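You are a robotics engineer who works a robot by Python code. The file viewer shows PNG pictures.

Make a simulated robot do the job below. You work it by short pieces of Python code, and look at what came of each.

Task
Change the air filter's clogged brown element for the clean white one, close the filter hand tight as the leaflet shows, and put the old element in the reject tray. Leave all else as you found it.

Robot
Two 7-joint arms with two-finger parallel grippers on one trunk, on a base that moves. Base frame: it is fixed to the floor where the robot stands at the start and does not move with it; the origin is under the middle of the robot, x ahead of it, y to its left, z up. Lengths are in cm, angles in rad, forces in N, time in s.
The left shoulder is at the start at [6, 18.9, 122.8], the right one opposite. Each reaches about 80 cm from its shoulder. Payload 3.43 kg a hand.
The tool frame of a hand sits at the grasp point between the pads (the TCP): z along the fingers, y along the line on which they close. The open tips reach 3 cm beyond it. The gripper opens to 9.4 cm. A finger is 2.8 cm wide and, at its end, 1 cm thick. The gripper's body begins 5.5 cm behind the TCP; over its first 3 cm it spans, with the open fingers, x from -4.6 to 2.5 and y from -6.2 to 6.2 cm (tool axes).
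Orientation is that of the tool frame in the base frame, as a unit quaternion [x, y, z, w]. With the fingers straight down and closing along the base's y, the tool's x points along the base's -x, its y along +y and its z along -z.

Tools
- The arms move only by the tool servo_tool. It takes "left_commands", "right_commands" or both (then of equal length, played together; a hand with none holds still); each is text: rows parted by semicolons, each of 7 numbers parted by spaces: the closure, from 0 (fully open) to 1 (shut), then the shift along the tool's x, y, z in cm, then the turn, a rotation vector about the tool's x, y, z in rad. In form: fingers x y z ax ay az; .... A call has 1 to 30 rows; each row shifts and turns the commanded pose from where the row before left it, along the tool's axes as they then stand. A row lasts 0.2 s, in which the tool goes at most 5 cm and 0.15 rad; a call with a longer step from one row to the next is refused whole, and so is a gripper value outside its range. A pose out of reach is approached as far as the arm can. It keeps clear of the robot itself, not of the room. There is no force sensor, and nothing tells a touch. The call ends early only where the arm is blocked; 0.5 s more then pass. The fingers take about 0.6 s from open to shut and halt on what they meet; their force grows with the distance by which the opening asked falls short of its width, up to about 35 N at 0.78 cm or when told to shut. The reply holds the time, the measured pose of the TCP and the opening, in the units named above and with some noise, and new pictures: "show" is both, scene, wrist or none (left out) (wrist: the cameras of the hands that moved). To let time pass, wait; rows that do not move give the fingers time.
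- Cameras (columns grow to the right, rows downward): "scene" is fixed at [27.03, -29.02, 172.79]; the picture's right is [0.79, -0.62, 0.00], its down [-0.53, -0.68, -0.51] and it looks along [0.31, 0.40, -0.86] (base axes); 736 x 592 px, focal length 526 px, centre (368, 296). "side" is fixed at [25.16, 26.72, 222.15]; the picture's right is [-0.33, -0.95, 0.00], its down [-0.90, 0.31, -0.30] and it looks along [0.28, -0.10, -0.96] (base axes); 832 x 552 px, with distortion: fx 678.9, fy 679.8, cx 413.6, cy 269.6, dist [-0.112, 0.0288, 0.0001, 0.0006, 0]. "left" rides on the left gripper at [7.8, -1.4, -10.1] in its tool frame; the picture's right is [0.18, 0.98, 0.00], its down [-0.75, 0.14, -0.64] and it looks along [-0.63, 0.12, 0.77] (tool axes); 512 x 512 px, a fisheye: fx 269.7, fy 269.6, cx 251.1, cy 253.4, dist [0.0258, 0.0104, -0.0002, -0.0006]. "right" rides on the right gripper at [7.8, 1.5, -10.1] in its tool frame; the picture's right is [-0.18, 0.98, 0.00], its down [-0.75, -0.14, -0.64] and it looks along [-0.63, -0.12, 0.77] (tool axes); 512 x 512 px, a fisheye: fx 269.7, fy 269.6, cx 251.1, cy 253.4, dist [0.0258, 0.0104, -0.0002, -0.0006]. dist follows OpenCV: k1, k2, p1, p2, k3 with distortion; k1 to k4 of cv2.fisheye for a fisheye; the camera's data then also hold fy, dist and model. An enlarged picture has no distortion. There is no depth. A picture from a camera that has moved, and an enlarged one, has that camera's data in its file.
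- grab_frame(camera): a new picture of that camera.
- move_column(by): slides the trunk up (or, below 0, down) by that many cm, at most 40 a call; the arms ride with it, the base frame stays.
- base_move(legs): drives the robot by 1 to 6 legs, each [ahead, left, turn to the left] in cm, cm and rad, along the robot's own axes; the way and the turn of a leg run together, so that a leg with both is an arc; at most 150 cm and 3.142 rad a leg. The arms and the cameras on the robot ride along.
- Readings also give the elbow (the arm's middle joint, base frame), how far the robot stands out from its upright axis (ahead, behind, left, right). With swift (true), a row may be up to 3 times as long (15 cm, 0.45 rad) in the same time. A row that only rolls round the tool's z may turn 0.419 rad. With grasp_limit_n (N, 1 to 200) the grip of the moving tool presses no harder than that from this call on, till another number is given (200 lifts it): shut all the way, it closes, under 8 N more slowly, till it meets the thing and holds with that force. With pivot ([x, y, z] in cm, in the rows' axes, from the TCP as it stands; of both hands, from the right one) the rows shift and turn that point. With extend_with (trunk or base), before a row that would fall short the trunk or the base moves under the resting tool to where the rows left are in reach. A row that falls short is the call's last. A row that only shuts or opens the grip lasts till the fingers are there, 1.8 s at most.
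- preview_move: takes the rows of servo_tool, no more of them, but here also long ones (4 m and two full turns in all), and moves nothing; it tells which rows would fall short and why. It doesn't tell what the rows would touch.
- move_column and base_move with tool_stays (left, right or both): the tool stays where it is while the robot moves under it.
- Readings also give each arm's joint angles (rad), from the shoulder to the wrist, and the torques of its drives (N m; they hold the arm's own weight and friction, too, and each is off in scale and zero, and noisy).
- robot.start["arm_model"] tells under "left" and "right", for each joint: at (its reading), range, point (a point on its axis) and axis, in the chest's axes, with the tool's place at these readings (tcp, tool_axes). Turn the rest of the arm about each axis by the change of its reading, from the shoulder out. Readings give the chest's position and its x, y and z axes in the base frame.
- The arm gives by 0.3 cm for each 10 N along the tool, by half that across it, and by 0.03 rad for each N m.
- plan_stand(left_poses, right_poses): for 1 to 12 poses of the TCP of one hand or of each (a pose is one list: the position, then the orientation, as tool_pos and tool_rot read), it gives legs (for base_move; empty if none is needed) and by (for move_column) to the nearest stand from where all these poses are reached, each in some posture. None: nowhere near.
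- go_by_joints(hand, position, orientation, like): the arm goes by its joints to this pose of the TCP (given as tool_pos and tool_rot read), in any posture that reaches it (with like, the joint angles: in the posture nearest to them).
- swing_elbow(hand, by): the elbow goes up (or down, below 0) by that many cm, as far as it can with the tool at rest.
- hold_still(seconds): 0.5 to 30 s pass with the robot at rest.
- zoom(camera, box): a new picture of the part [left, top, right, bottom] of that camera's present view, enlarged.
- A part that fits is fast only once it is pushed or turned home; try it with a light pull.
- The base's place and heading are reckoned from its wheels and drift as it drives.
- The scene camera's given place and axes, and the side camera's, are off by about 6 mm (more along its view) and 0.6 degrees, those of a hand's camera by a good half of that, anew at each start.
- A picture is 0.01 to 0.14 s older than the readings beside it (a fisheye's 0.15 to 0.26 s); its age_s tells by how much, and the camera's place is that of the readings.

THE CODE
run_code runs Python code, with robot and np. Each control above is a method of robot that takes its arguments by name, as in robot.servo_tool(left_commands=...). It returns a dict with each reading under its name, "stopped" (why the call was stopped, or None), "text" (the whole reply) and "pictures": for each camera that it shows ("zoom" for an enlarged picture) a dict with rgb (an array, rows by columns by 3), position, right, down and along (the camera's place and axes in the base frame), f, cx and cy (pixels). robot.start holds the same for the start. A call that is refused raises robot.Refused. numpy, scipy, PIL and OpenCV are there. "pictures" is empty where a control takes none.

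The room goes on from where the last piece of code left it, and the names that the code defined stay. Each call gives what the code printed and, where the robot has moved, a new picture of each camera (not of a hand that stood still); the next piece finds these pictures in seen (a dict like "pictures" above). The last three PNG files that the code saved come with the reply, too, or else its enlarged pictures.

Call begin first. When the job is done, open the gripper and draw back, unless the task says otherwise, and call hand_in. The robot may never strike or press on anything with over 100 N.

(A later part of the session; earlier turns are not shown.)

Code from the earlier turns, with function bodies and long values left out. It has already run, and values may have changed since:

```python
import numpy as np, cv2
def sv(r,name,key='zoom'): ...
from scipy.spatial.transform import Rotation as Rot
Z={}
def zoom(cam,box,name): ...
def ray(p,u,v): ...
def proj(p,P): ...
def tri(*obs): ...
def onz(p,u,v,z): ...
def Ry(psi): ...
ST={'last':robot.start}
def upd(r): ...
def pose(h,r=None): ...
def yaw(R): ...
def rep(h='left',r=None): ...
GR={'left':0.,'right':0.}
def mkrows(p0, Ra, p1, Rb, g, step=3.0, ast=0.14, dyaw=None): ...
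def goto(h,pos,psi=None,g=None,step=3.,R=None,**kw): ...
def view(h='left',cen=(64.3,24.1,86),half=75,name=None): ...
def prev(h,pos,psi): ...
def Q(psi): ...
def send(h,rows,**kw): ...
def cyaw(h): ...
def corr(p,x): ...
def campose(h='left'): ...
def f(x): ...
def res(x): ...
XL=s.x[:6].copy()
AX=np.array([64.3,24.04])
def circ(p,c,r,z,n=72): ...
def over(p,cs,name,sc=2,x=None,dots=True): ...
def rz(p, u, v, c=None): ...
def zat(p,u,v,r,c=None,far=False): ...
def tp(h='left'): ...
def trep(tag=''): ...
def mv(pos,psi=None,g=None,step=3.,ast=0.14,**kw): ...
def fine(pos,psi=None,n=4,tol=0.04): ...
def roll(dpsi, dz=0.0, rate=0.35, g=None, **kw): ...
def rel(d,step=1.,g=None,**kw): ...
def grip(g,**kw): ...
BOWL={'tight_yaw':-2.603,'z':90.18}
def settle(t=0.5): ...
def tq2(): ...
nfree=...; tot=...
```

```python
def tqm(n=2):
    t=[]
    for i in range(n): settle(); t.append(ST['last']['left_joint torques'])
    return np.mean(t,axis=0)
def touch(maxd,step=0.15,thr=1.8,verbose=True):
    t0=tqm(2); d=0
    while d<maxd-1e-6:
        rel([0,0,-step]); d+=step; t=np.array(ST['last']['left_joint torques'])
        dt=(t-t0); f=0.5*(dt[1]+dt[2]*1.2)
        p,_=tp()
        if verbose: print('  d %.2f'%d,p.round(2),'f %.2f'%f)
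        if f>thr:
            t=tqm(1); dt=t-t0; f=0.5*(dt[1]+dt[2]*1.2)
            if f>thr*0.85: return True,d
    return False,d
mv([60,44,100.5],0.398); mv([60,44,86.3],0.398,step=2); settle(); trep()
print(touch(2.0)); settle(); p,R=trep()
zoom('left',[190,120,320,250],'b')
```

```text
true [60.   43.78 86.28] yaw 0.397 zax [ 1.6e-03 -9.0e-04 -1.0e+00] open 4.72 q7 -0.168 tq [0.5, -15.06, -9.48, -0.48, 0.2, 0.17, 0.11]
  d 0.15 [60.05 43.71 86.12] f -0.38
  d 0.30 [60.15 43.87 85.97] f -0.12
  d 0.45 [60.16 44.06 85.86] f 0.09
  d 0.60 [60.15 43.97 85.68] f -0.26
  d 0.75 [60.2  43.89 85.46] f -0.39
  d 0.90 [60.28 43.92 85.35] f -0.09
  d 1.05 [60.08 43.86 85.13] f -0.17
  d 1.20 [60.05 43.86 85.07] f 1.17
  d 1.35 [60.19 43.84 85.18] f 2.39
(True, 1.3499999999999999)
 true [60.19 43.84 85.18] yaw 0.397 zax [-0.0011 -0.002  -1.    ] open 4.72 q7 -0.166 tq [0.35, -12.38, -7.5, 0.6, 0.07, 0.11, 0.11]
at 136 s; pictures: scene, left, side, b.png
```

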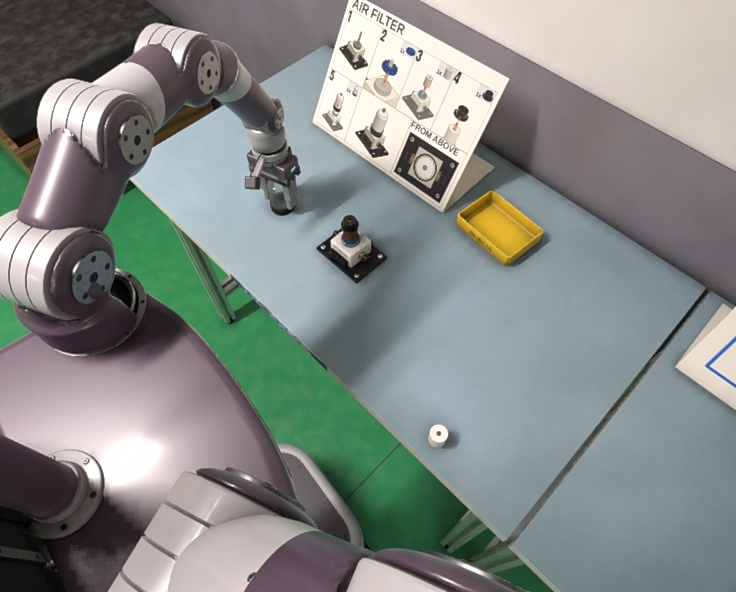

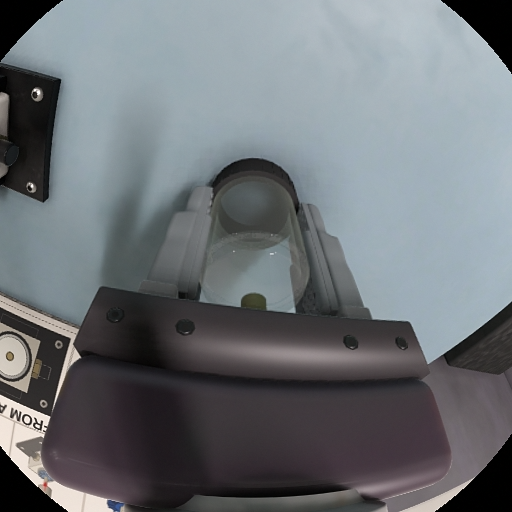

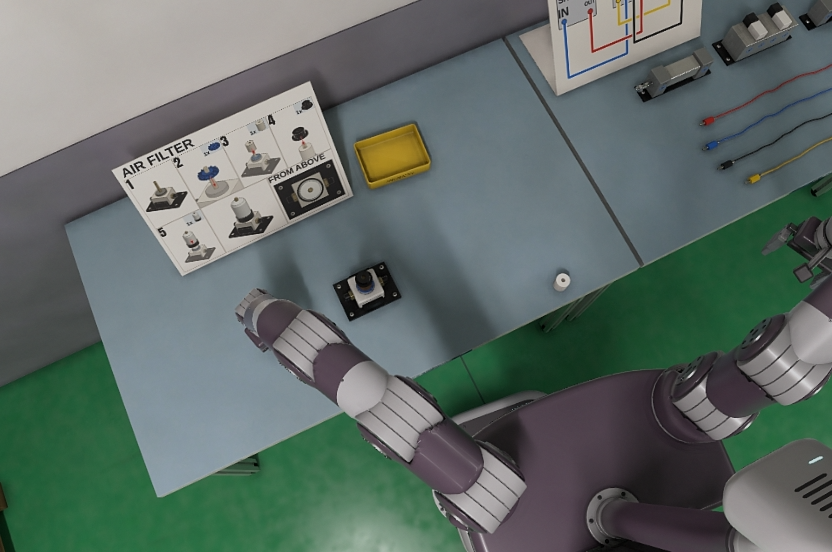

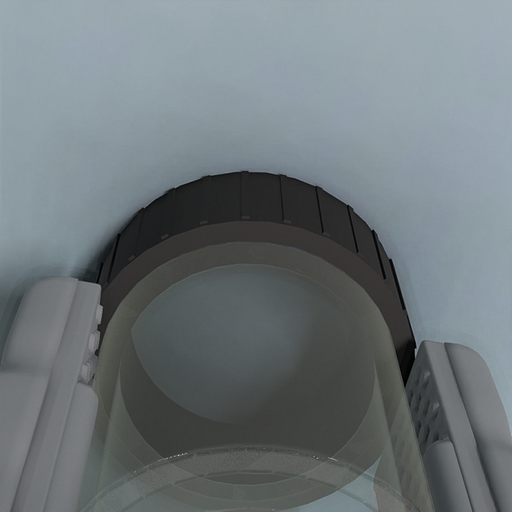

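```python
BOWL.update(park=np.array([60.15,43.87,85.12]),park_yaw=0.397)
rel([0,0,0.12]); grip(0.2); rel([0,0,5],step=1.5); rel([0,0,9],step=3)
settle(); view(cen=(60.15,43.87,85),half=70,name='a')
mv([55.5,24,97],0.0); settle(); trep(); n1=view(cen=(64.3,24.04,87),half=60,name='n1')
mv([64.3,15.5,97],1.57); settle(); trep(); n2=view(cen=(64.3,24.04,87),half=60,name='n2')
```

```text
true [55.83 24.27 97.21] yaw 0.002 zax [-0.001  -0.0012 -1.    ] open 7.53 q7 -0.154 tq [0.24, -10.43, -8.32, -0.4, 0.1, 0.18, 0.1]
 true [64.14 15.5  96.73] yaw 1.572 zax [ 0.0012  0.0022 -1.    ] open 7.53 q7 1.649 tq [0.48, -13.1, -9.93, -0.77, 0.11, 0.14, 0.11]
at 147 s; pictures: scene, left, side, a.png, n1.png, n2.png
```

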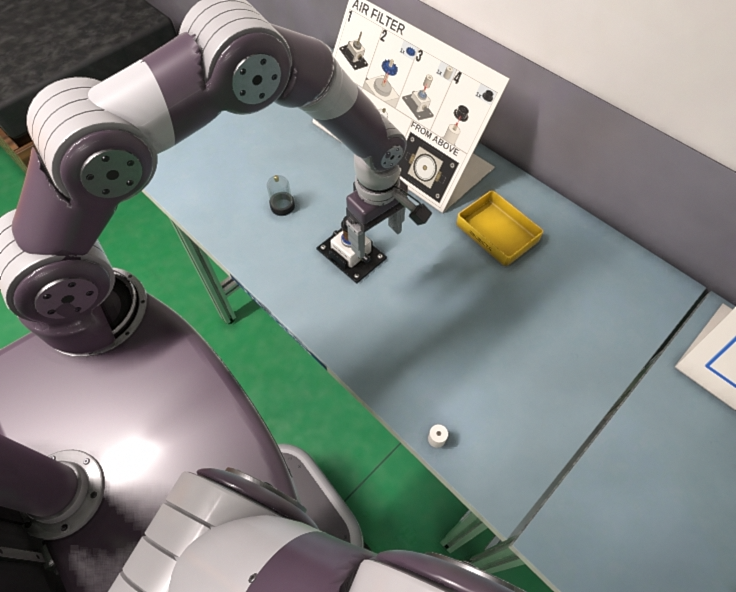

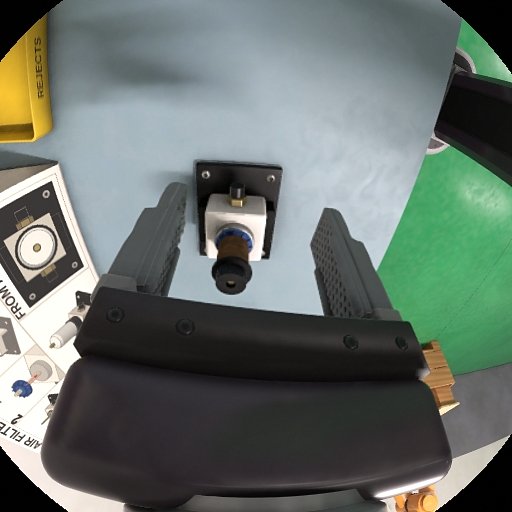

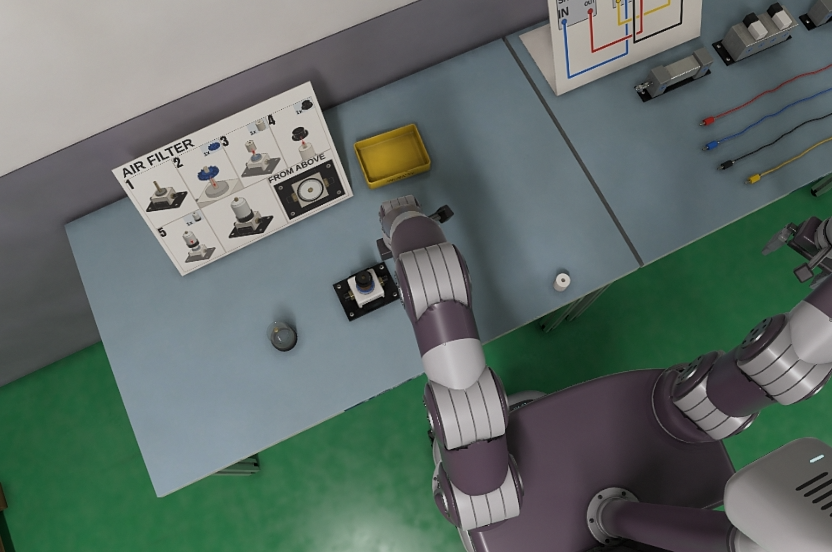

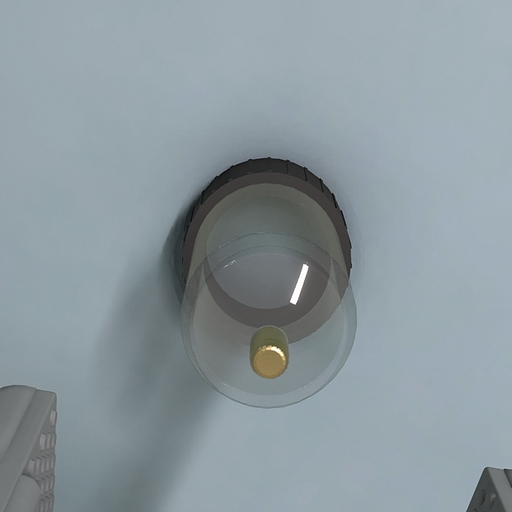

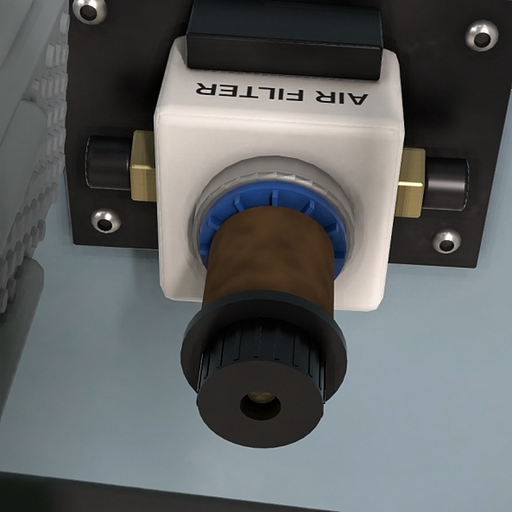

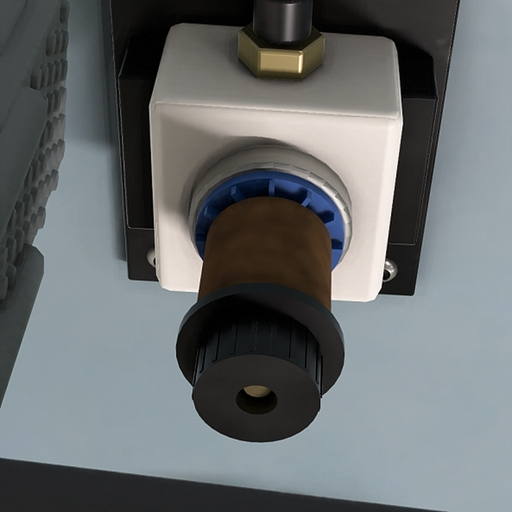

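```python
print('nut top',tri((corr(n1,XL),260.5,405),(corr(n2,XL),256.5,400)), rz(n1,260.5,405),rz(n2,256.5,400))
print('bowl drain',onz(corr(Z['a'],XL),269,362,89.25))
for p,kn,fl,el,pts in [(n1,[(196,400),(324,408)],[(181,352),(347,362)],[(206,270),(334,275)],[(262,360),(264,321),(266,299),(266,289),(272,206)]),(n2,[(192,396),(321,400)],[(176,347),(345,355)],[(201,265),(331,270)],[(258,355),(260,316),(262,292),(262,282),(268,196)])]:
    print('knob',[rz(p,*a) for a in kn],'flange',[rz(p,*a) for a in fl],'elem',[rz(p,*a) for a in el])
    print([zat(p,*a,r) for a,r in zip(pts,[1.3,1.3,1.8,1.8,1.5])])
cs=[(AX,1.3,91.1,(0,255,255)),(AX,1.3,89.8,(0,255,255)),(AX,1.8,89.8,(255,255,0)),(AX,1.8,89.5,(255,255,0)),(AX,1.5,85.9,(255,0,0))]
a=over(n2,cs,'a.png')
```

```text
nut top (array([64.44, 24.05, 91.14]), [0.06, 0.06]) (np.float64(0.03), np.float64(91.34)) (np.float64(0.1), np.float64(91.07))
bowl drain [60.1  44.   89.25]
knob [(np.float64(1.29), np.float64(91.43)), (np.float64(1.35), np.float64(91.4))] flange [(np.float64(1.75), np.float64(90.14)), (np.float64(1.83), np.float64(90.07))] elem [(np.float64(1.49), np.float64(87.27)), (np.float64(1.53), np.float64(87.07))]
[np.float64(91.35), np.float64(90.19), np.float64(90.07), np.float64(89.75), np.float64(86.39)]
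knob [(np.float64(1.42), np.float64(91.2)), (np.float64(1.23), np.float64(91.02))] flange [(np.float64(1.9), np.float64(89.91)), (np.float64(1.72), np.float64(89.73))] elem [(np.float64(1.65), np.float64(87.09)), (np.float64(1.39), np.float64(86.84))]
[np.float64(91.06), np.float64(89.91), np.float64(89.73), np.float64(89.42), np.float64(85.98)]
at 147 s; pictures: a.png
```

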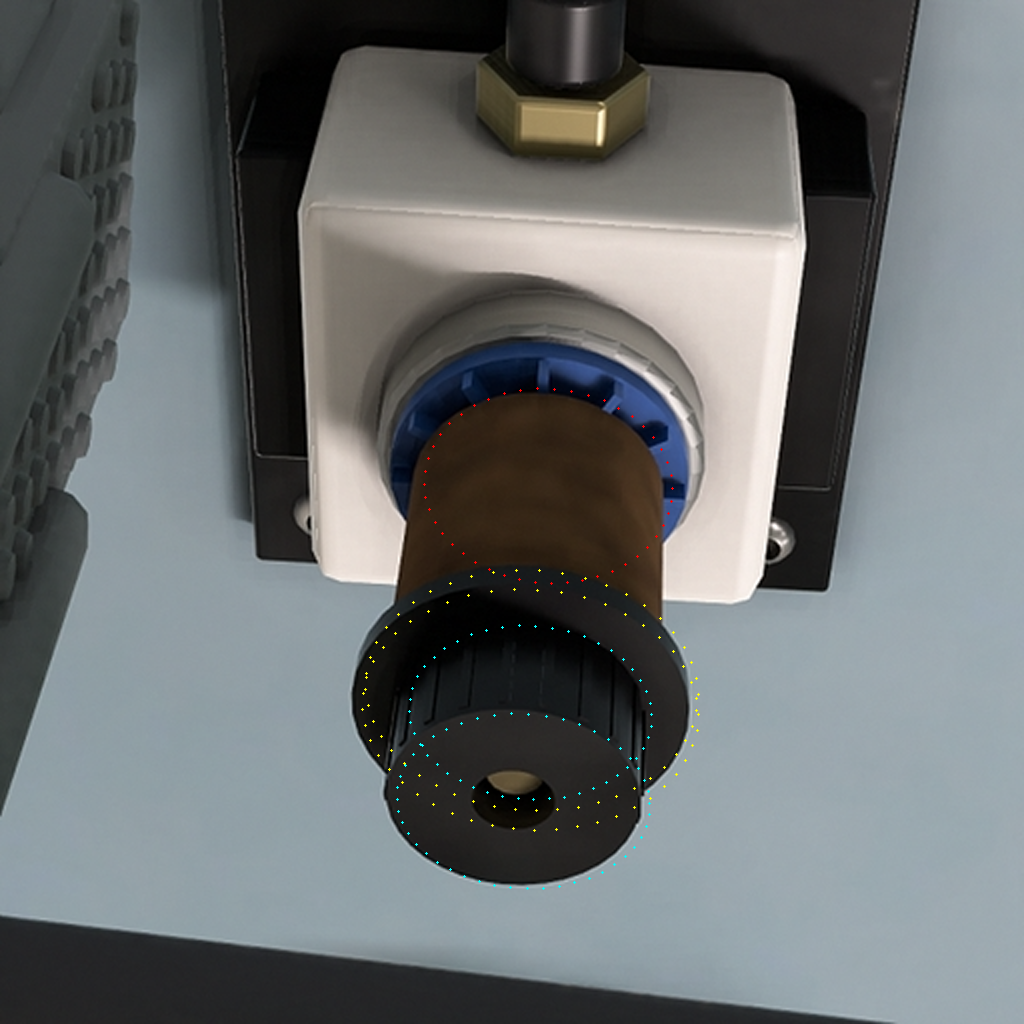

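```python
mv(np.r_[AX,97],0.0,g=0.9); roll(-2.6,rate=0.4); mv(np.r_[AX,94.9],-2.6,step=1); settle(); trep()
print(touch(1.6,step=0.12,thr=1.5)); settle(); p,R=trep()
zoom('left',[190,130,320,260],'b')
zoom('scene',[300,160,410,290],'c')
```

```text
true [64.15 24.11 94.82] yaw -2.595 zax [ 7.0e-04 -1.5e-03 -1.0e+00] open 0.89 q7 -2.716 tq [0.35, -13.27, -9.69, -0.97, 0.18, 0.14, 0.12]
  d 0.12 [64.06 24.02 94.83] f 0.42
  d 0.24 [64.13 24.07 94.72] f 0.44
  d 0.36 [64.23 24.08 94.65] f 0.29
  d 0.48 [64.23 24.06 94.31] f 0.40
  d 0.60 [64.25 24.07 94.34] f 0.54
  d 0.72 [64.25 24.07 94.35] f 0.63
  d 0.84 [64.25 24.07 94.34] f 1.47
  d 0.96 [64.26 24.07 94.34] f 2.34
(True, 0.96)
 true [64.27 24.08 94.34] yaw -2.592 zax [-8.e-04  3.e-04 -1.e+00] open 0.88 q7 -2.714 tq [0.74, -10.98, -8.23, -0.78, 0.02, -0.31, 0.11]
at 159 s; pictures: scene, left, side, b.png, c.png
```

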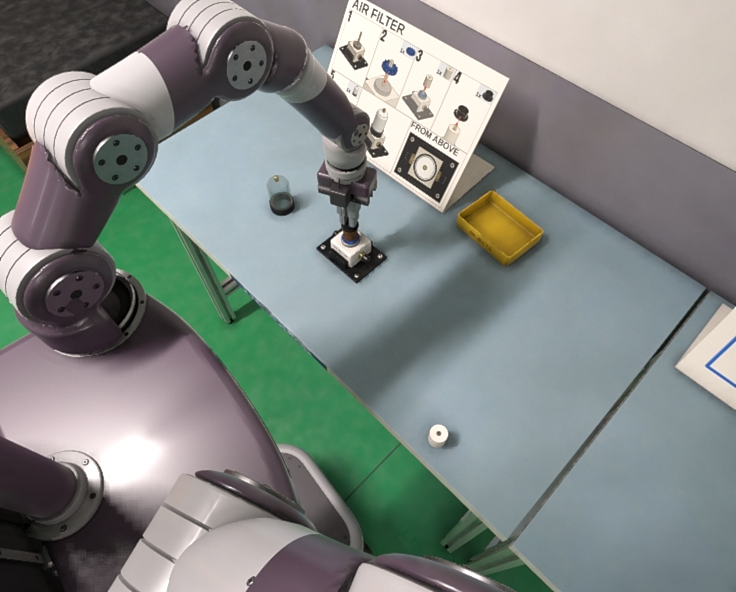

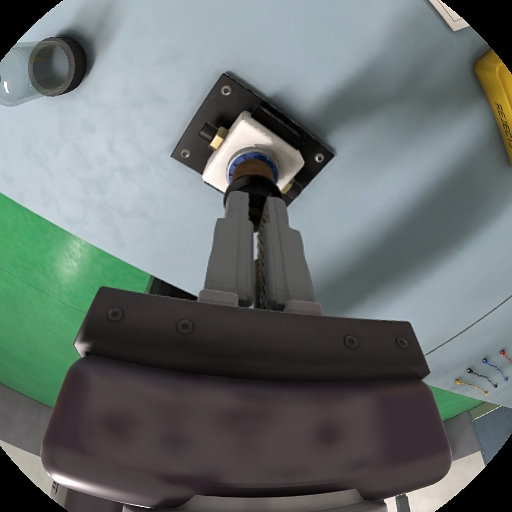

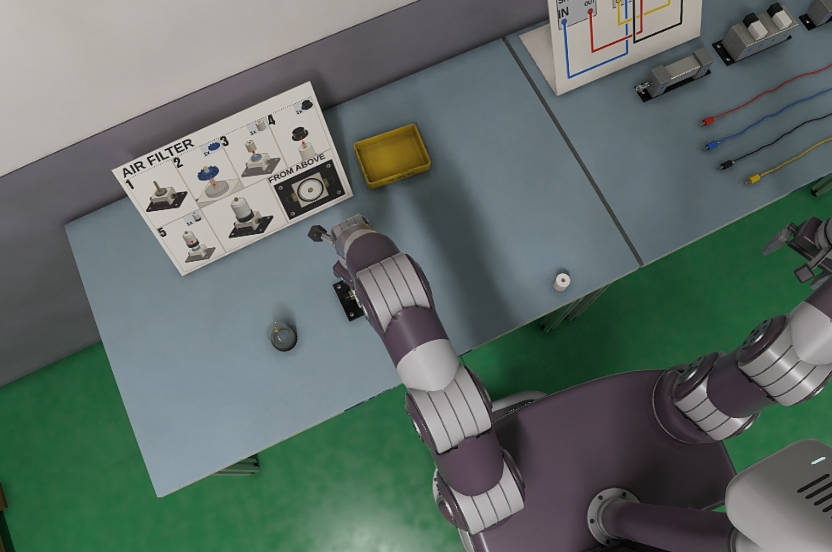

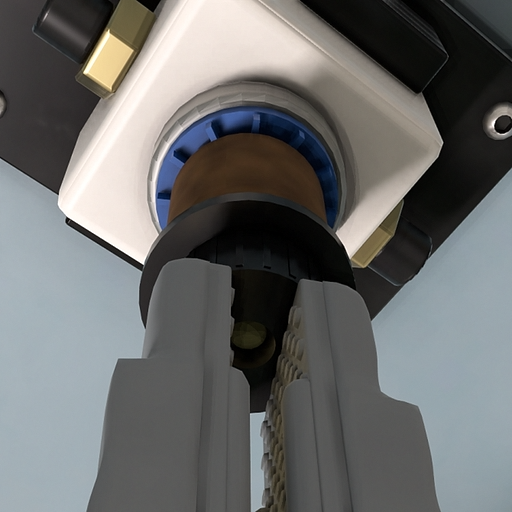

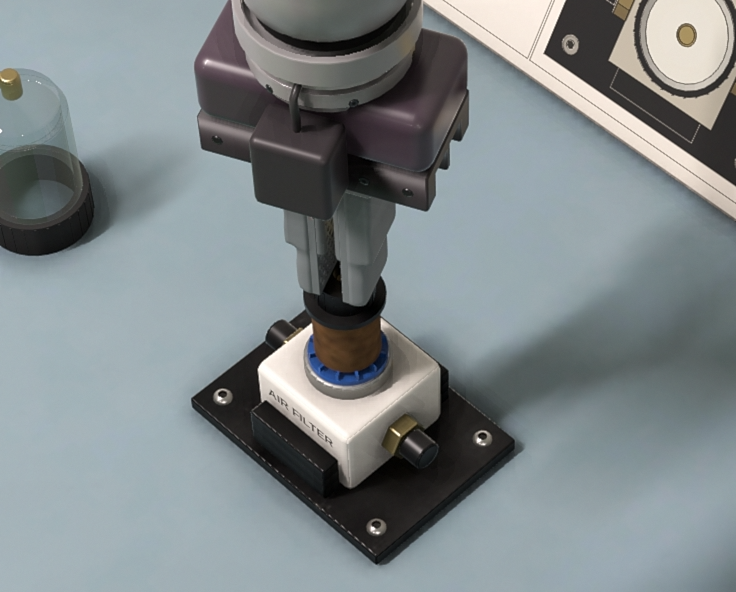

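```python
rel([0,0,0.7]); grip(0.5); settle(); trep()
mv(np.r_[AX,93.25],-2.6,step=0.7); settle(); trep()
grip(1.0); settle(); trep('gripped')
zoom('left',[190,130,320,260],'a')
tot=0
for k in range(6):
    roll(0.08,0,rate=0.08); tot+=0.08; trep('%.2f'%tot)
settle()
zoom('left',[190,130,320,260],'b')
zoom('scene',[300,160,410,290],'c')
```

```text
true [64.23 24.   94.64] yaw -2.593 zax [ 0.0082 -0.0056 -1.    ] open 4.66 q7 -2.728 tq [-0.09, -13.06, -9.45, -0.7, 0.19, 0.13, 0.07]
 true [64.19 24.06 93.16] yaw -2.601 zax [-0.003   0.0019 -1.    ] open 4.66 q7 -2.719 tq [0.58, -14.18, -8.65, -0.51, 0.09, 0.17, 0.07]
gripped true [64.47 24.05 93.11] yaw -2.602 zax [-0.0044  0.0048 -1.    ] open 2.42 q7 -2.714 tq [0.6, -13.45, -8.43, 0.13, 0.34, 0.46, 0.09]
0.08 true [64.39 24.13 93.22] yaw -2.525 zax [-0.0056  0.0044 -1.    ] open 2.42 q7 -2.639 tq [0.71, -13.05, -8.67, -0.26, -0.13, 0.82, 0.18]
0.16 true [64.23 24.23 93.33] yaw -2.448 zax [-0.0055  0.0025 -1.    ] open 2.42 q7 -2.562 tq [1.21, -11.63, -8.33, 0.4, -0.1, 0.8, 0.16]
0.24 true [64.28 24.07 93.18] yaw -2.367 zax [-0.0066  0.0027 -1.    ] open 2.42 q7 -2.484 tq [1.05, -11.34, -8.38, 0.67, -0.06, 0.69, 0.16]
0.32 true [64.38 24.17 93.18] yaw -2.288 zax [-7.7e-03  9.0e-04 -1.0e+00] open 2.42 q7 -2.405 tq [0.2, -13.22, -9.27, -0.23, 0.13, 0.23, 0.06]
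0.40 true [64.3  24.07 93.21] yaw -2.204 zax [-0.0035  0.002  -1.    ] open 2.42 q7 -2.321 tq [0.2, -14.77, -9.21, -0.5, 0.28, 0.07, 0.2]
0.48 true [64.38 24.06 93.32] yaw -2.128 zax [-0.0049 -0.0018 -1.    ] open 2.42 q7 -2.25 tq [1.31, -13.36, -9.37, -0.67, -0.1, 0.61, 0.19]
at 168 s; pictures: scene, left, side, a.png, b.png, c.png
```

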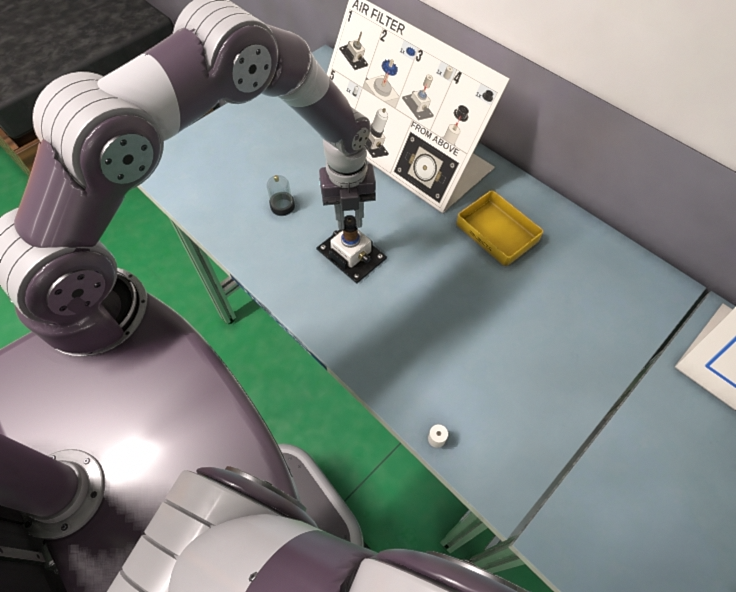

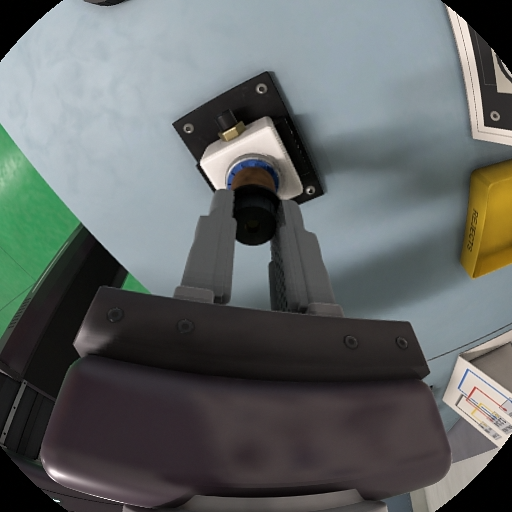

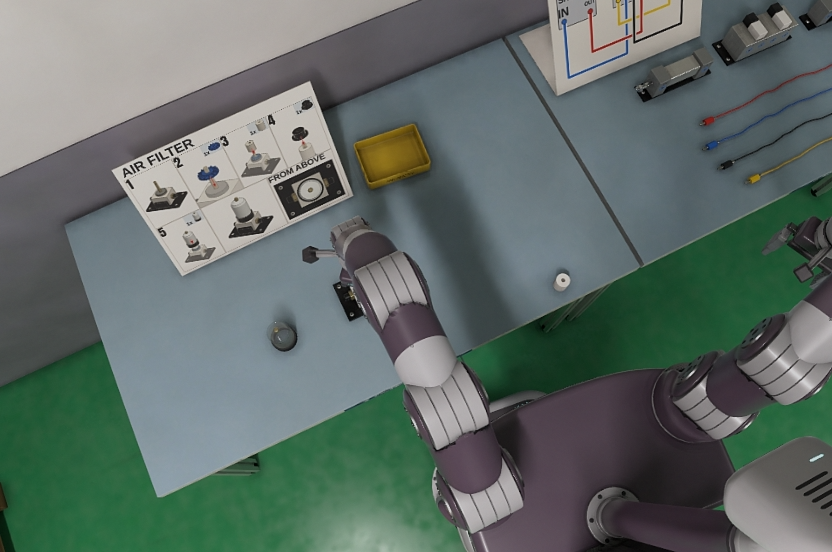

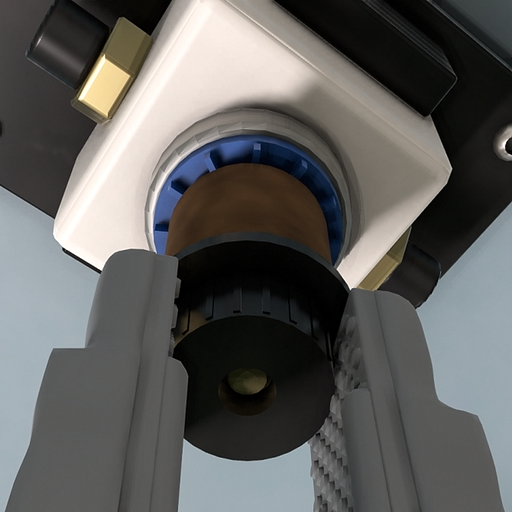

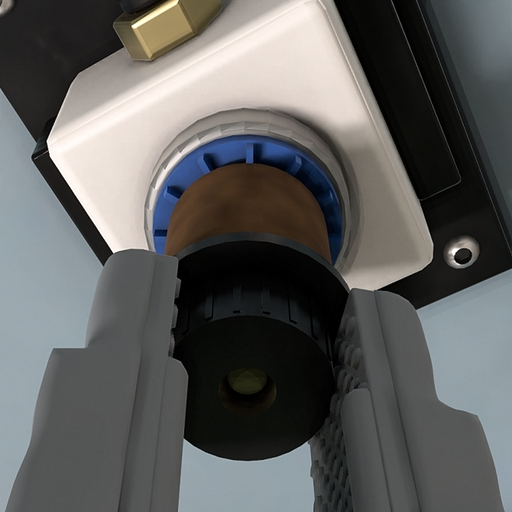

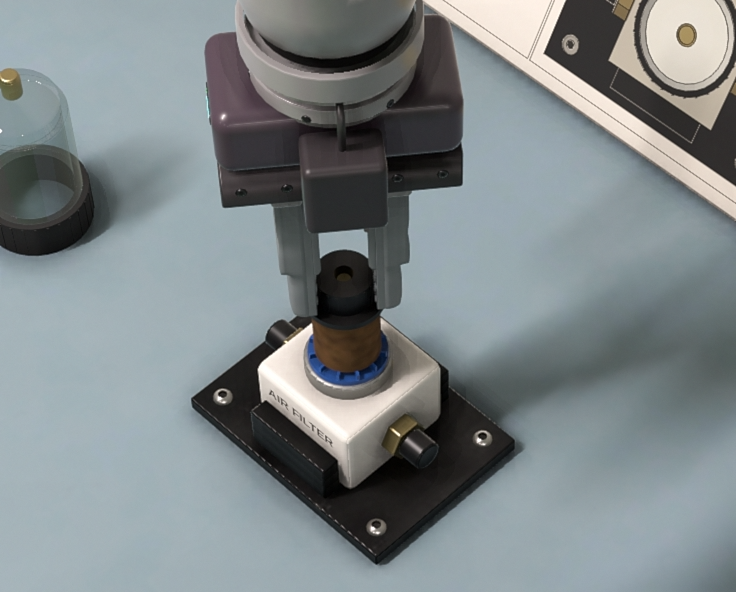

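```python
NUT={'tight_z':93.2}
rel([0.1,0,0.22]); trep()
def unscrew(n,dz=0.01,st=0.5):
    global tot
    nfree=0
    for k in range(n):
        roll(st,dz,rate=0.25); tot+=st; p,R=trep('%.2f'%tot)
        nfree=nfree+1 if tq2()>-14.6 else 0
        if nfree>=3: return True
    return False
print(unscrew(10)); settle(); trep()
zoom('left',[190,130,320,260],'b')
zoom('scene',[300,160,410,290],'c')
```

```text
true [64.37 24.07 93.31] yaw -2.127 zax [-0.0052 -0.0022 -1.    ] open 2.42 q7 -2.248 tq [-0.1, -15.87, -12.52, -2.71, 0.14, -0.13, 0.2]
0.98 true [64.38 24.07 93.17] yaw -1.625 zax [-0.0048 -0.0034 -1.    ] open 2.41 q7 -1.752 tq [0.46, -16.1, -12.39, -2.68, 0.08, -0.2, 0.18]
1.48 true [64.26 24.05 93.26] yaw -1.124 zax [-0.0047 -0.0031 -1.    ] open 2.41 q7 -1.251 tq [0.58, -16.49, -12.11, -3.15, 0.14, -0.53, 0.14]
1.98 true [64.23 24.13 93.25] yaw -0.622 zax [-0.0077 -0.0012 -1.    ] open 2.41 q7 -0.742 tq [0.46, -16.36, -12.52, -2.82, 0.16, -0.23, 0.1]
2.48 true [64.31 23.84 93.29] yaw -0.124 zax [-6.9e-03 -6.0e-04 -1.0e+00] open 2.41 q7 -0.241 tq [0.92, -17.0, -12.39, -2.6, -0.05, -0.49, 0.11]
2.98 true [64.26 23.87 93.3 ] yaw 0.377 zax [-9.5e-03 -8.0e-04 -1.0e+00] open 2.41 q7 0.262 tq [0.35, -17.4, -12.37, -2.73, -0.13, -0.49, 0.14]
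3.48 true [64.35 23.94 93.28] yaw 0.877 zax [-0.0113 -0.0041 -0.9999] open 2.41 q7 0.752 tq [1.41, -16.8, -13.05, -3.61, -0.27, -0.57, 0.13]
3.98 true [64.38 23.96 93.38] yaw 1.376 zax [-0.0091 -0.004  -1.    ] open 2.41 q7 1.246 tq [1.8, -16.96, -12.75, -3.45, -0.31, -0.39, 0.14]
4.48 true [64.35 23.89 93.33] yaw 1.880 zax [-0.0082 -0.0039 -1.    ] open 2.41 q7 1.751 tq [2.16, -17.06, -12.66, -2.83, -0.44, -0.27, 0.14]
4.98 true [64.53 23.91 93.39] yaw 2.380 zax [-0.0061 -0.0029 -1.    ] open 2.41 q7 2.251 tq [2.06, -16.39, -12.27, -2.55, -0.38, 0.04, 0.15]
5.48 true [64.47 24.01 93.36] yaw 2.880 zax [-8.9e-03 -2.0e-04 -1.0e+00] open 2.41 q7 2.759 tq [1.89, -16.49, -12.06, -2.8, -0.08, -0.17, 0.03]
False
 true [64.47 24.01 93.36] yaw 2.882 zax [-8.8e-03 -2.0e-04 -1.0e+00] open 2.41 q7 2.763 tq [1.94, -16.83, -12.28, -2.21, -0.17, -0.28, 0.17]
at 177 s; pictures: scene, left, side, b.png, c.png
```

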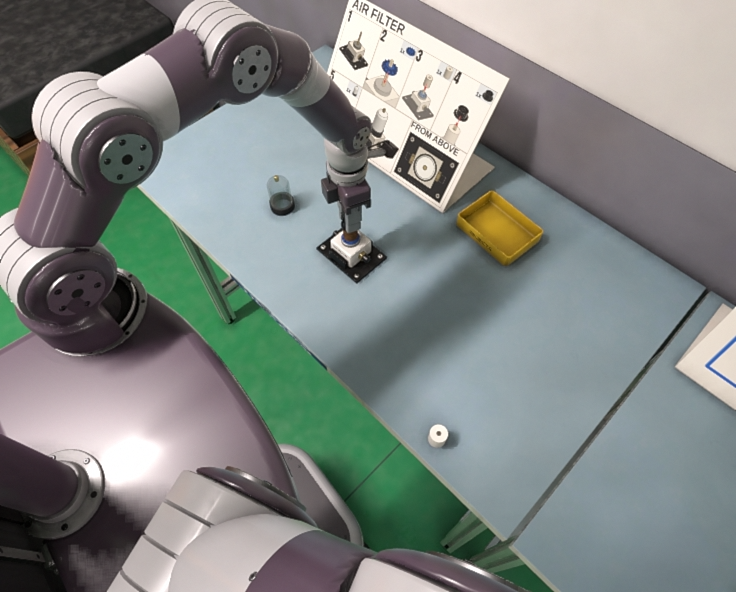

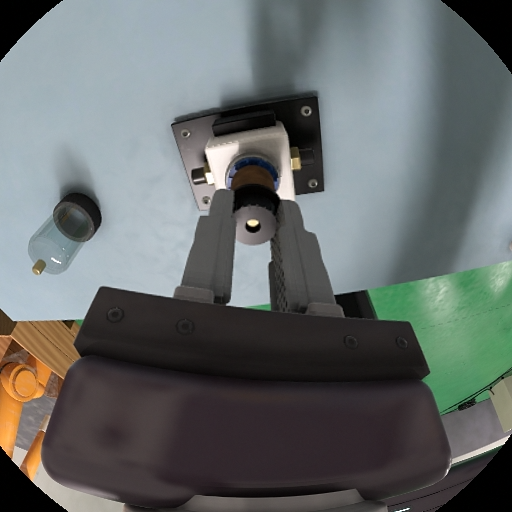

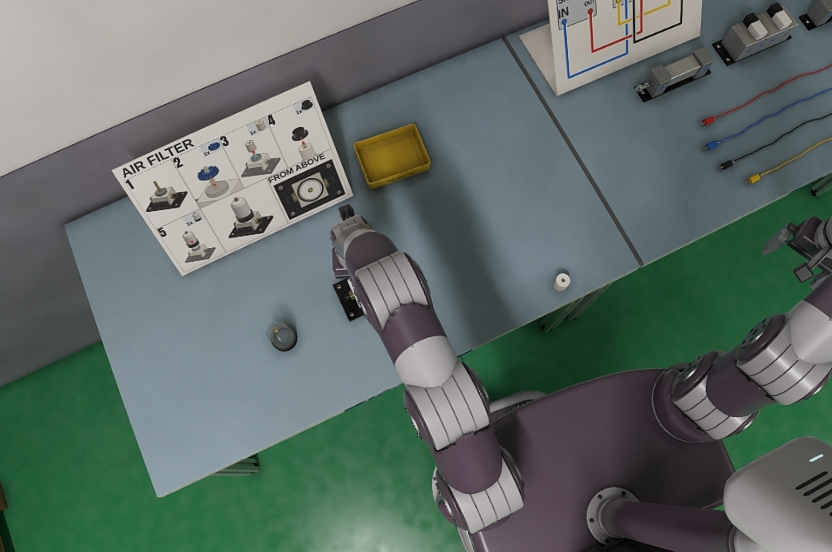

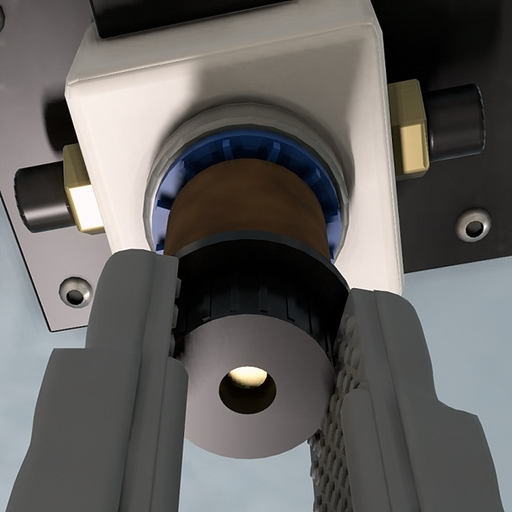

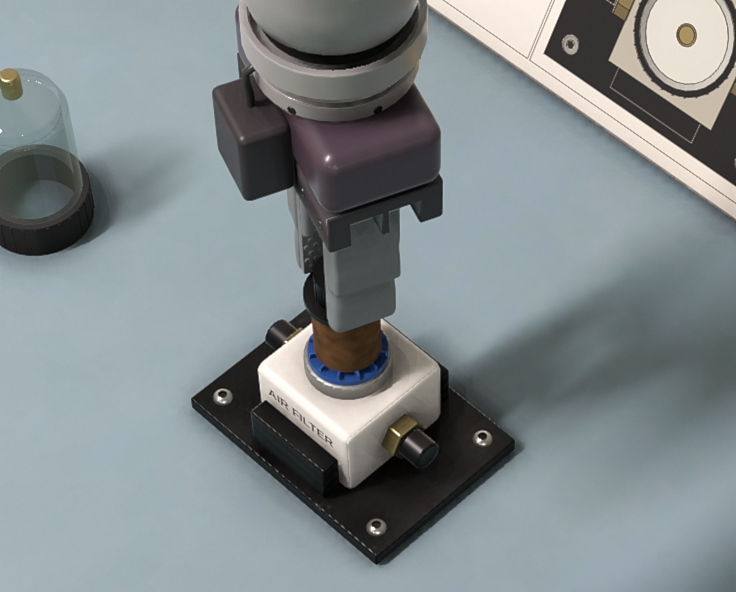

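```python
rel([0,0,-0.22]); grip(0.55); settle()
CMD={'p':None,'R':None}; SAMP=[]
CMD['p'],CMD['R']=tp()
_send0=send
def send(h,rows,**kw):
    r=_send0(h,rows,**kw)
    if h=='left':
        p,R=CMD['p'].copy(),CMD['R'].copy()
        for row in rows:
            p=p+R@np.array(row[1:4],float); R=R@Rot.from_rotvec(np.array(row[4:7],float)).as_matrix()
        CMD['p'],CMD['R']=p,R
    return r
def samp():
    p,R=tp(); SAMP.append((p-CMD['p'],Rot.from_matrix(R@CMD['R'].T).as_rotvec())); return p,R
def commit(verbose=True):
    dp=np.array([s[0] for s in SAMP]); dr=np.array([s[1] for s in SAMP])
    if verbose: print('commit n',len(SAMP),dp.mean(0).round(3),'sd',dp.std(0).round(3),dr.mean(0).round(4),'sd',dr.std(0).round(4))
    CMD['p']=CMD['p']+dp.mean(0); CMD['R']=Rot.from_rotvec(dr.mean(0)).as_matrix()@CMD['R']; SAMP.clear()
def cpsi():
    y0=yaw(CMD['R']); return y0+2*np.pi*np.round((cyaw('left')-y0)/(2*np.pi))
def mv(pos,psi=None,g=None,step=3.,ast=0.14,**kw):
    g=GR['left'] if g is None else g; y0=cpsi()
    if psi is None: psi=y0
    return send('left',mkrows(CMD['p'],CMD['R'],np.array(pos,float),Ry(psi),g,step,ast,dyaw=psi-y0),**kw)
def rel(d,step=1.,g=None,**kw):
    R=CMD['R']; d=np.array(d,float); n=max(1,int(np.ceil(np.linalg.norm(d)/step))); g=GR['left'] if g is None else g
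    return send('left',[[g,*(R.T@d/n),0,0,0]]*n,**kw)
def back(total=5.48,n=7):
    for k in range(n): roll(-total/n,0,rate=0.41); samp()
    commit()
back(); print(CMD['p'],CMD['R'][:,2])
mv(np.r_[AX,93.35],-2.6); settle(); trep()
grip(1.0); settle(); trep('gripped'); rel([0,0,0.22])
print(unscrew(11)); settle(); trep()
zoom('left',[190,130,320,260],'b')
```

```text
commit n 7 [ 0.205 -0.048  0.217] sd [0.034 0.073 0.115] [ 0.0012 -0.0066  0.0001] sd [0.0016 0.0025 0.0012]
[64.40301807 24.13082408 93.48972401] [-0.00374143  0.00214649 -0.9999907 ]
 true [64.35 23.98 93.24] yaw -2.599 zax [ 1.e-03 -1.e-04 -1.e+00] open 4.22 q7 -2.719 tq [-0.27, -13.63, -9.14, -0.74, 0.17, 0.15, 0.04]
gripped true [64.41 24.04 93.17] yaw -2.598 zax [ 2.e-04  6.e-04 -1.e+00] open 2.49 q7 -2.717 tq [0.52, -13.51, -9.89, -0.93, 0.18, 0.1, 0.08]
5.98 true [64.3  24.08 93.19] yaw -2.098 zax [-0.0016  0.     -1.    ] open 2.49 q7 -2.215 tq [-0.59, -17.62, -12.78, -1.63, 0.31, 0.24, 0.05]
6.48 true [64.32 24.04 93.35] yaw -1.591 zax [ 1.3e-03 -1.0e-04 -1.0e+00] open 2.49 q7 -1.709 tq [-1.03, -17.19, -12.22, -2.57, 0.49, -0.1, 0.14]
6.98 true [64.2  24.06 93.22] yaw -1.095 zax [-0.0013  0.0015 -1.    ] open 2.49 q7 -1.206 tq [-1.29, -18.33, -12.79, -2.72, 0.45, -0.26, 0.09]
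7.48 true [64.23 24.08 93.32] yaw -0.596 zax [-8.0e-04  1.1e-03 -1.0e+00] open 2.49 q7 -0.712 tq [0.45, -17.87, -12.96, -2.66, 0.4, -0.49, 0.17]
7.98 true [64.25 24.   93.36] yaw -0.097 zax [-6.3e-03  4.0e-04 -1.0e+00] open 2.49 q7 -0.215 tq [-0.72, -18.22, -13.73, -3.24, 0.28, -0.82, 0.1]
8.48 true [64.33 23.95 93.25] yaw 0.406 zax [-0.0075 -0.0011 -1.    ] open 2.49 q7 0.284 tq [0.11, -18.98, -13.6, -3.22, 0.02, -0.71, 0.12]
8.98 true [64.22 23.98 93.38] yaw 0.903 zax [-0.0082 -0.0018 -1.    ] open 2.49 q7 0.782 tq [0.82, -18.03, -13.81, -3.69, 0.09, -0.66, 0.13]
9.48 true [64.25 23.84 93.42] yaw 1.403 zax [-3.4e-03 -3.0e-04 -1.0e+00] open 2.47 q7 1.285 tq [1.04, -18.44, -13.4, -3.1, -0.12, -0.46, 0.08]
9.98 true [64.42 23.88 93.54] yaw 1.903 zax [-0.004  -0.0019 -1.    ] open 2.47 q7 1.778 tq [2.37, -18.48, -13.31, -2.81, -0.29, -0.26, 0.16]
10.48 true [64.52 24.1  93.46] yaw 2.402 zax [-0.0014 -0.0029 -1.    ] open 2.47 q7 2.278 tq [0.79, -19.13, -14.58, -3.48, -0.05, -0.02, 0.11]
10.98 true [64.36 24.09 93.4 ] yaw 2.899 zax [-6.e-04 -1.e-03 -1.e+00] open 2.47 q7 2.777 tq [-0.04, -19.56, -13.79, -2.99, 0.28, 0.1, -0.03]
False
 true [64.36 24.09 93.41] yaw 2.897 zax [-7.e-04 -1.e-03 -1.e+00] open 2.47 q7 2.775 tq [-0.14, -19.08, -13.73, -2.41, 0.22, 0.2, 0.06]
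at 197 s; pictures: scene, side, b.png
```

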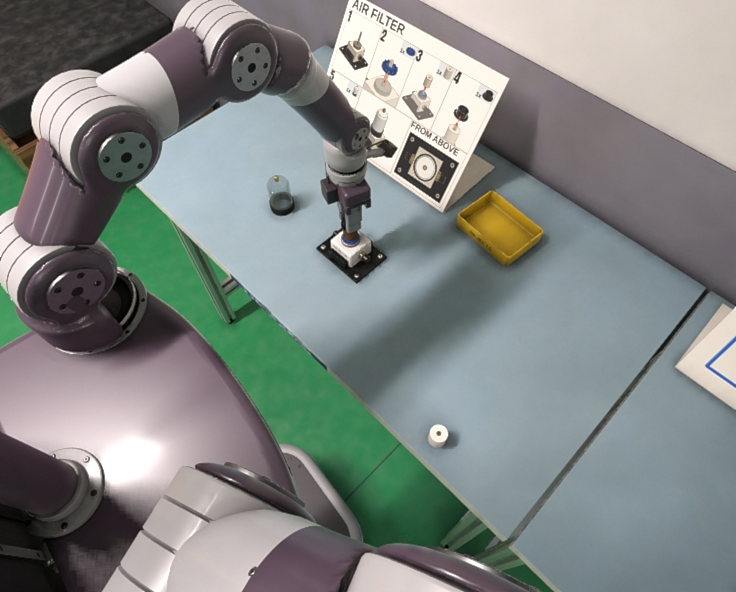

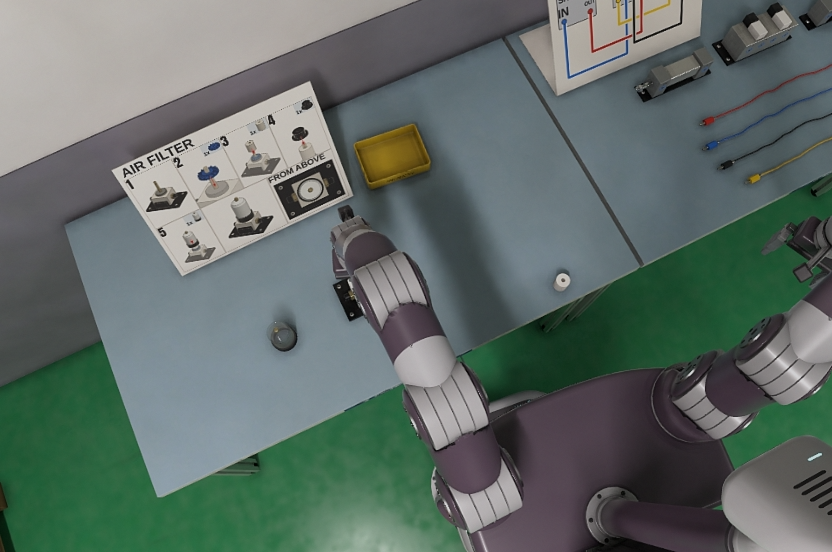

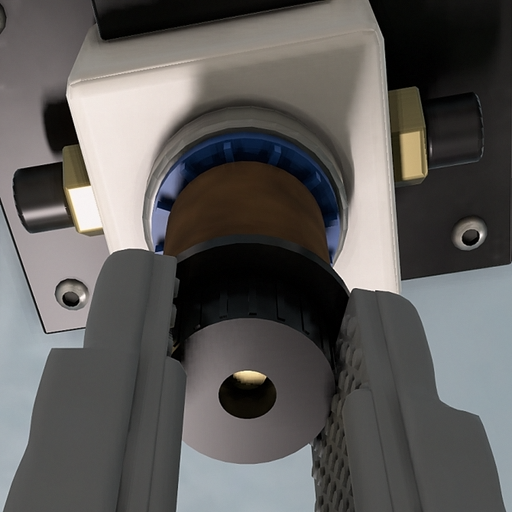

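```python
def unscrew(n,dz=0.008,st=0.5):
    global tot
    nfree=0; L=[]
    for k in range(n):
        roll(st,dz,rate=0.25); tot+=st; p,R=tp(); L.append('%.1f:z%.2f/%.1f'%(tot,p[2],tq2()))
        nfree=nfree+1 if tq2()>-14.7 else 0
        if nfree>=3: break
    print(' '.join(L)); return nfree>=3
for it in range(2):
    zc=93.25+tot/(2*np.pi)*0.1
    mv(np.r_[AX,zc],cpsi()); grip(0.55); back(cpsi()+2.6)
    mv(np.r_[AX,zc],-2.6); settle()
    grip(1.0); settle(); trep('gripped'); rel([0,0,0.2])
    free=unscrew(11)
    if free: break
print(free); settle(); trep()
zoom('left',[190,130,320,260],'b')
zoom('scene',[300,160,410,290],'c')
```

```text
commit n 7 [0.018 0.    0.101] sd [0.028 0.038 0.065] [ 0.0022  0.0008 -0.0025] sd [0.0012 0.0023 0.002 ]
gripped true [64.3  24.17 93.37] yaw -2.600 zax [-0.0027 -0.     -1.    ] open 2.44 q7 -2.717 tq [-0.09, -13.88, -9.74, -1.63, 0.01, -0.07, 0.11]
11.5:z93.44/-15.0 12.0:z93.49/-14.7 12.5:z93.43/-14.5 13.0:z93.47/-14.6 13.5:z93.43/-14.4
True
 true [64.37 23.9  93.39] yaw -0.099 zax [-0.0013 -0.005  -1.    ] open 2.43 q7 -0.227 tq [0.65, -15.16, -11.19, -2.11, 0.09, -0.02, 0.13]
at 211 s; pictures: scene, left, side, b.png, c.png
```

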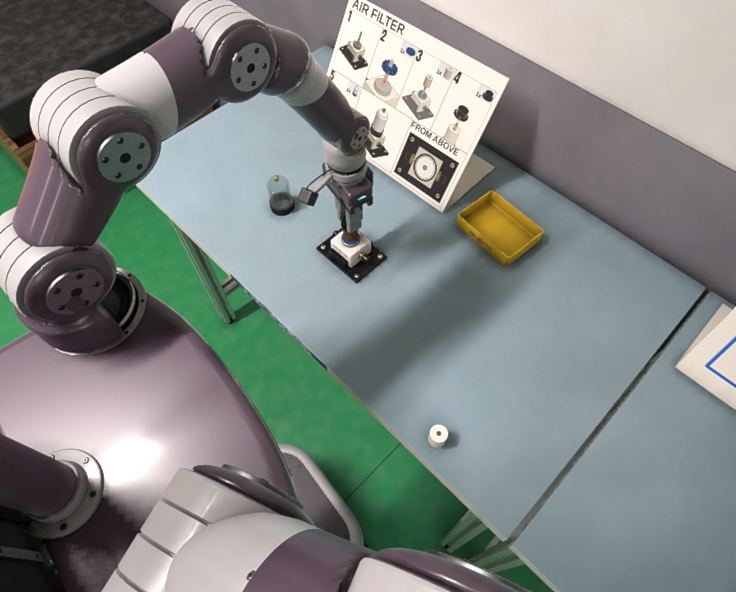

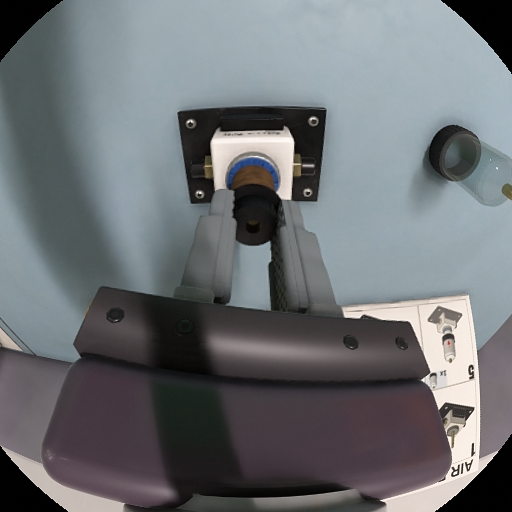

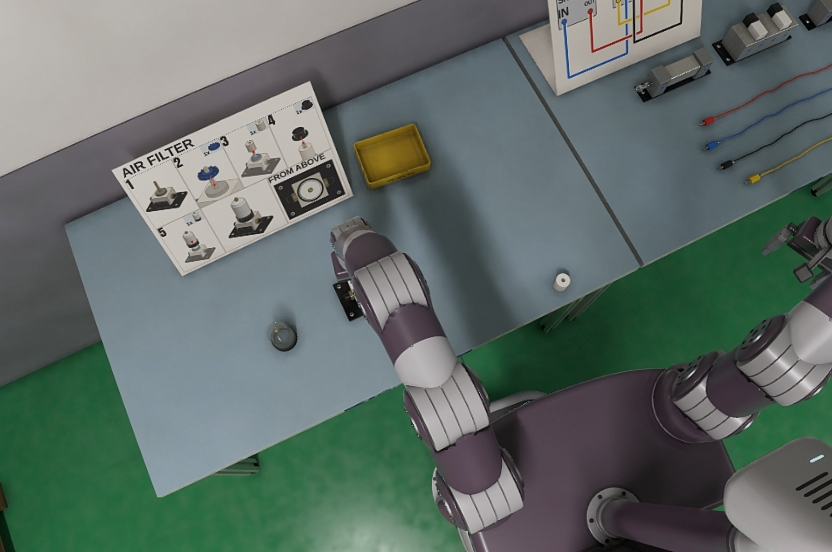

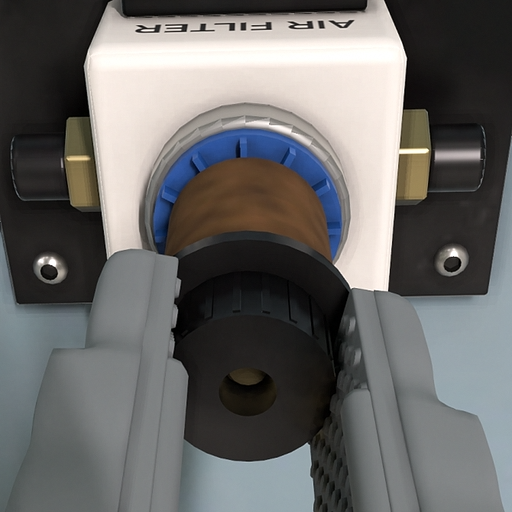

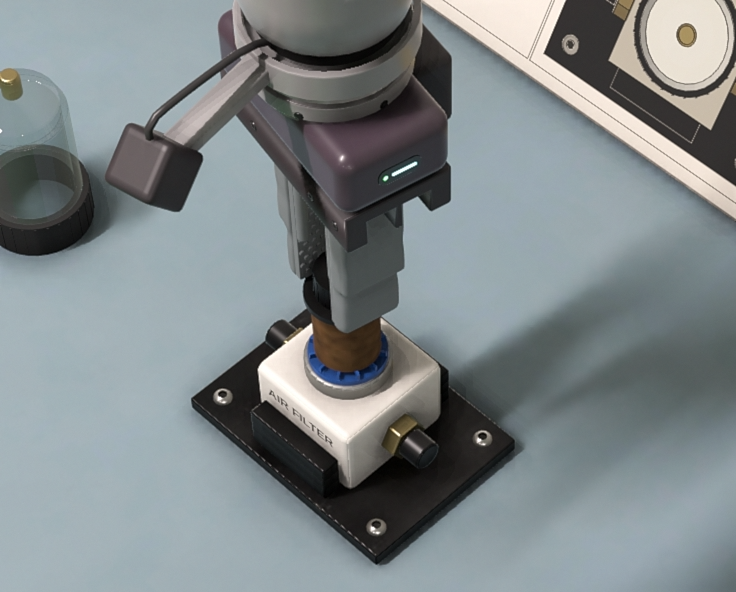

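```python
def unscrew(n,dz=0.008,st=0.5):
    global tot
    nfree=0; L=[]
    for k in range(n):
        roll(st,dz,rate=0.25); tot+=st; p,R=tp(); L.append('%.1f:z%.2f(c%.2f)/%.1f'%(tot,p[2],CMD['p'][2],tq2()))
        nfree=nfree+1 if (tq2()>-14.7 and p[2]>CMD['p'][2]-0.2) else 0
        if nfree>=2: break
    print(' '.join(L)); return nfree>=2
rel([0,0,0.15]); free=unscrew(6)
for it in range(2):
    if free: break
    zc=93.25+tot/(2*np.pi)*0.1
    mv(np.r_[AX,zc],cpsi()); grip(0.55); roll(-2.6-cpsi(),rate=0.41)
    mv(np.r_[AX,zc],-2.6); settle()
    grip(1.0); settle(); trep('gripped'); rel([0,0,0.33])
    free=unscrew(11)
print(free); settle(); trep()
zoom('left',[190,130,320,260],'b')
zoom('scene',[300,160,410,290],'c')
```

```text
14.0:z93.43(c93.82)/-17.6 14.5:z93.49(c93.83)/-18.4 15.0:z93.47(c93.84)/-16.5 15.5:z93.43(c93.85)/-17.6 16.0:z93.54(c93.85)/-18.7 16.5:z93.49(c93.86)/-18.1
gripped true [64.35 24.13 93.38] yaw -2.602 zax [ 2.0e-04  2.4e-03 -1.0e+00] open 2.49 q7 -2.719 tq [-0.58, -13.71, -10.17, -1.43, 0.33, -0.18, 0.11]
17.0:z93.36(c93.85)/-17.8 17.5:z93.27(c93.86)/-18.2 18.0:z93.33(c93.87)/-18.3 18.5:z93.44(c93.87)/-18.1 19.0:z93.40(c93.88)/-18.8 19.5:z93.45(c93.89)/-17.8 20.0:z93.51(c93.90)/-18.5 20.5:z93.46(c93.91)/-17.1 21.0:z93.44(c93.91)/-16.8 21.5:z93.52(c93.92)/-17.2 22.0:z93.64(c93.93)/-16.3
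gripped true [64.27 24.14 93.55] yaw -2.603 zax [-8.0e-04 -5.6e-03 -1.0e+00] open 2.44 q7 -2.731 tq [-0.72, -11.99, -8.04, 0.15, 0.39, 0.52, 0.12]
22.5:z93.55(c93.94)/-15.0 23.0:z93.45(c93.95)/-15.5 23.5:z93.48(c93.95)/-15.7 24.0:z93.51(c93.96)/-15.4 24.5:z93.56(c93.97)/-15.7 25.0:z93.82(c93.98)/-13.7 25.5:z93.78(c93.99)/-14.1 26.0:z93.67(c93.99)/-13.9 26.5:z93.76(c94.00)/-12.8 27.0:z93.82(c94.01)/-13.7 27.5:z93.68(c94.02)/-13.6
False
 true [64.31 24.12 93.68] yaw 2.895 zax [-0.0033 -0.0048 -1.    ] open 2.44 q7 2.765 tq [0.21, -13.3, -9.34, -0.76, 0.13, 0.14, 0.04]
at 249 s; pictures: scene, left, side, b.png, c.png
```

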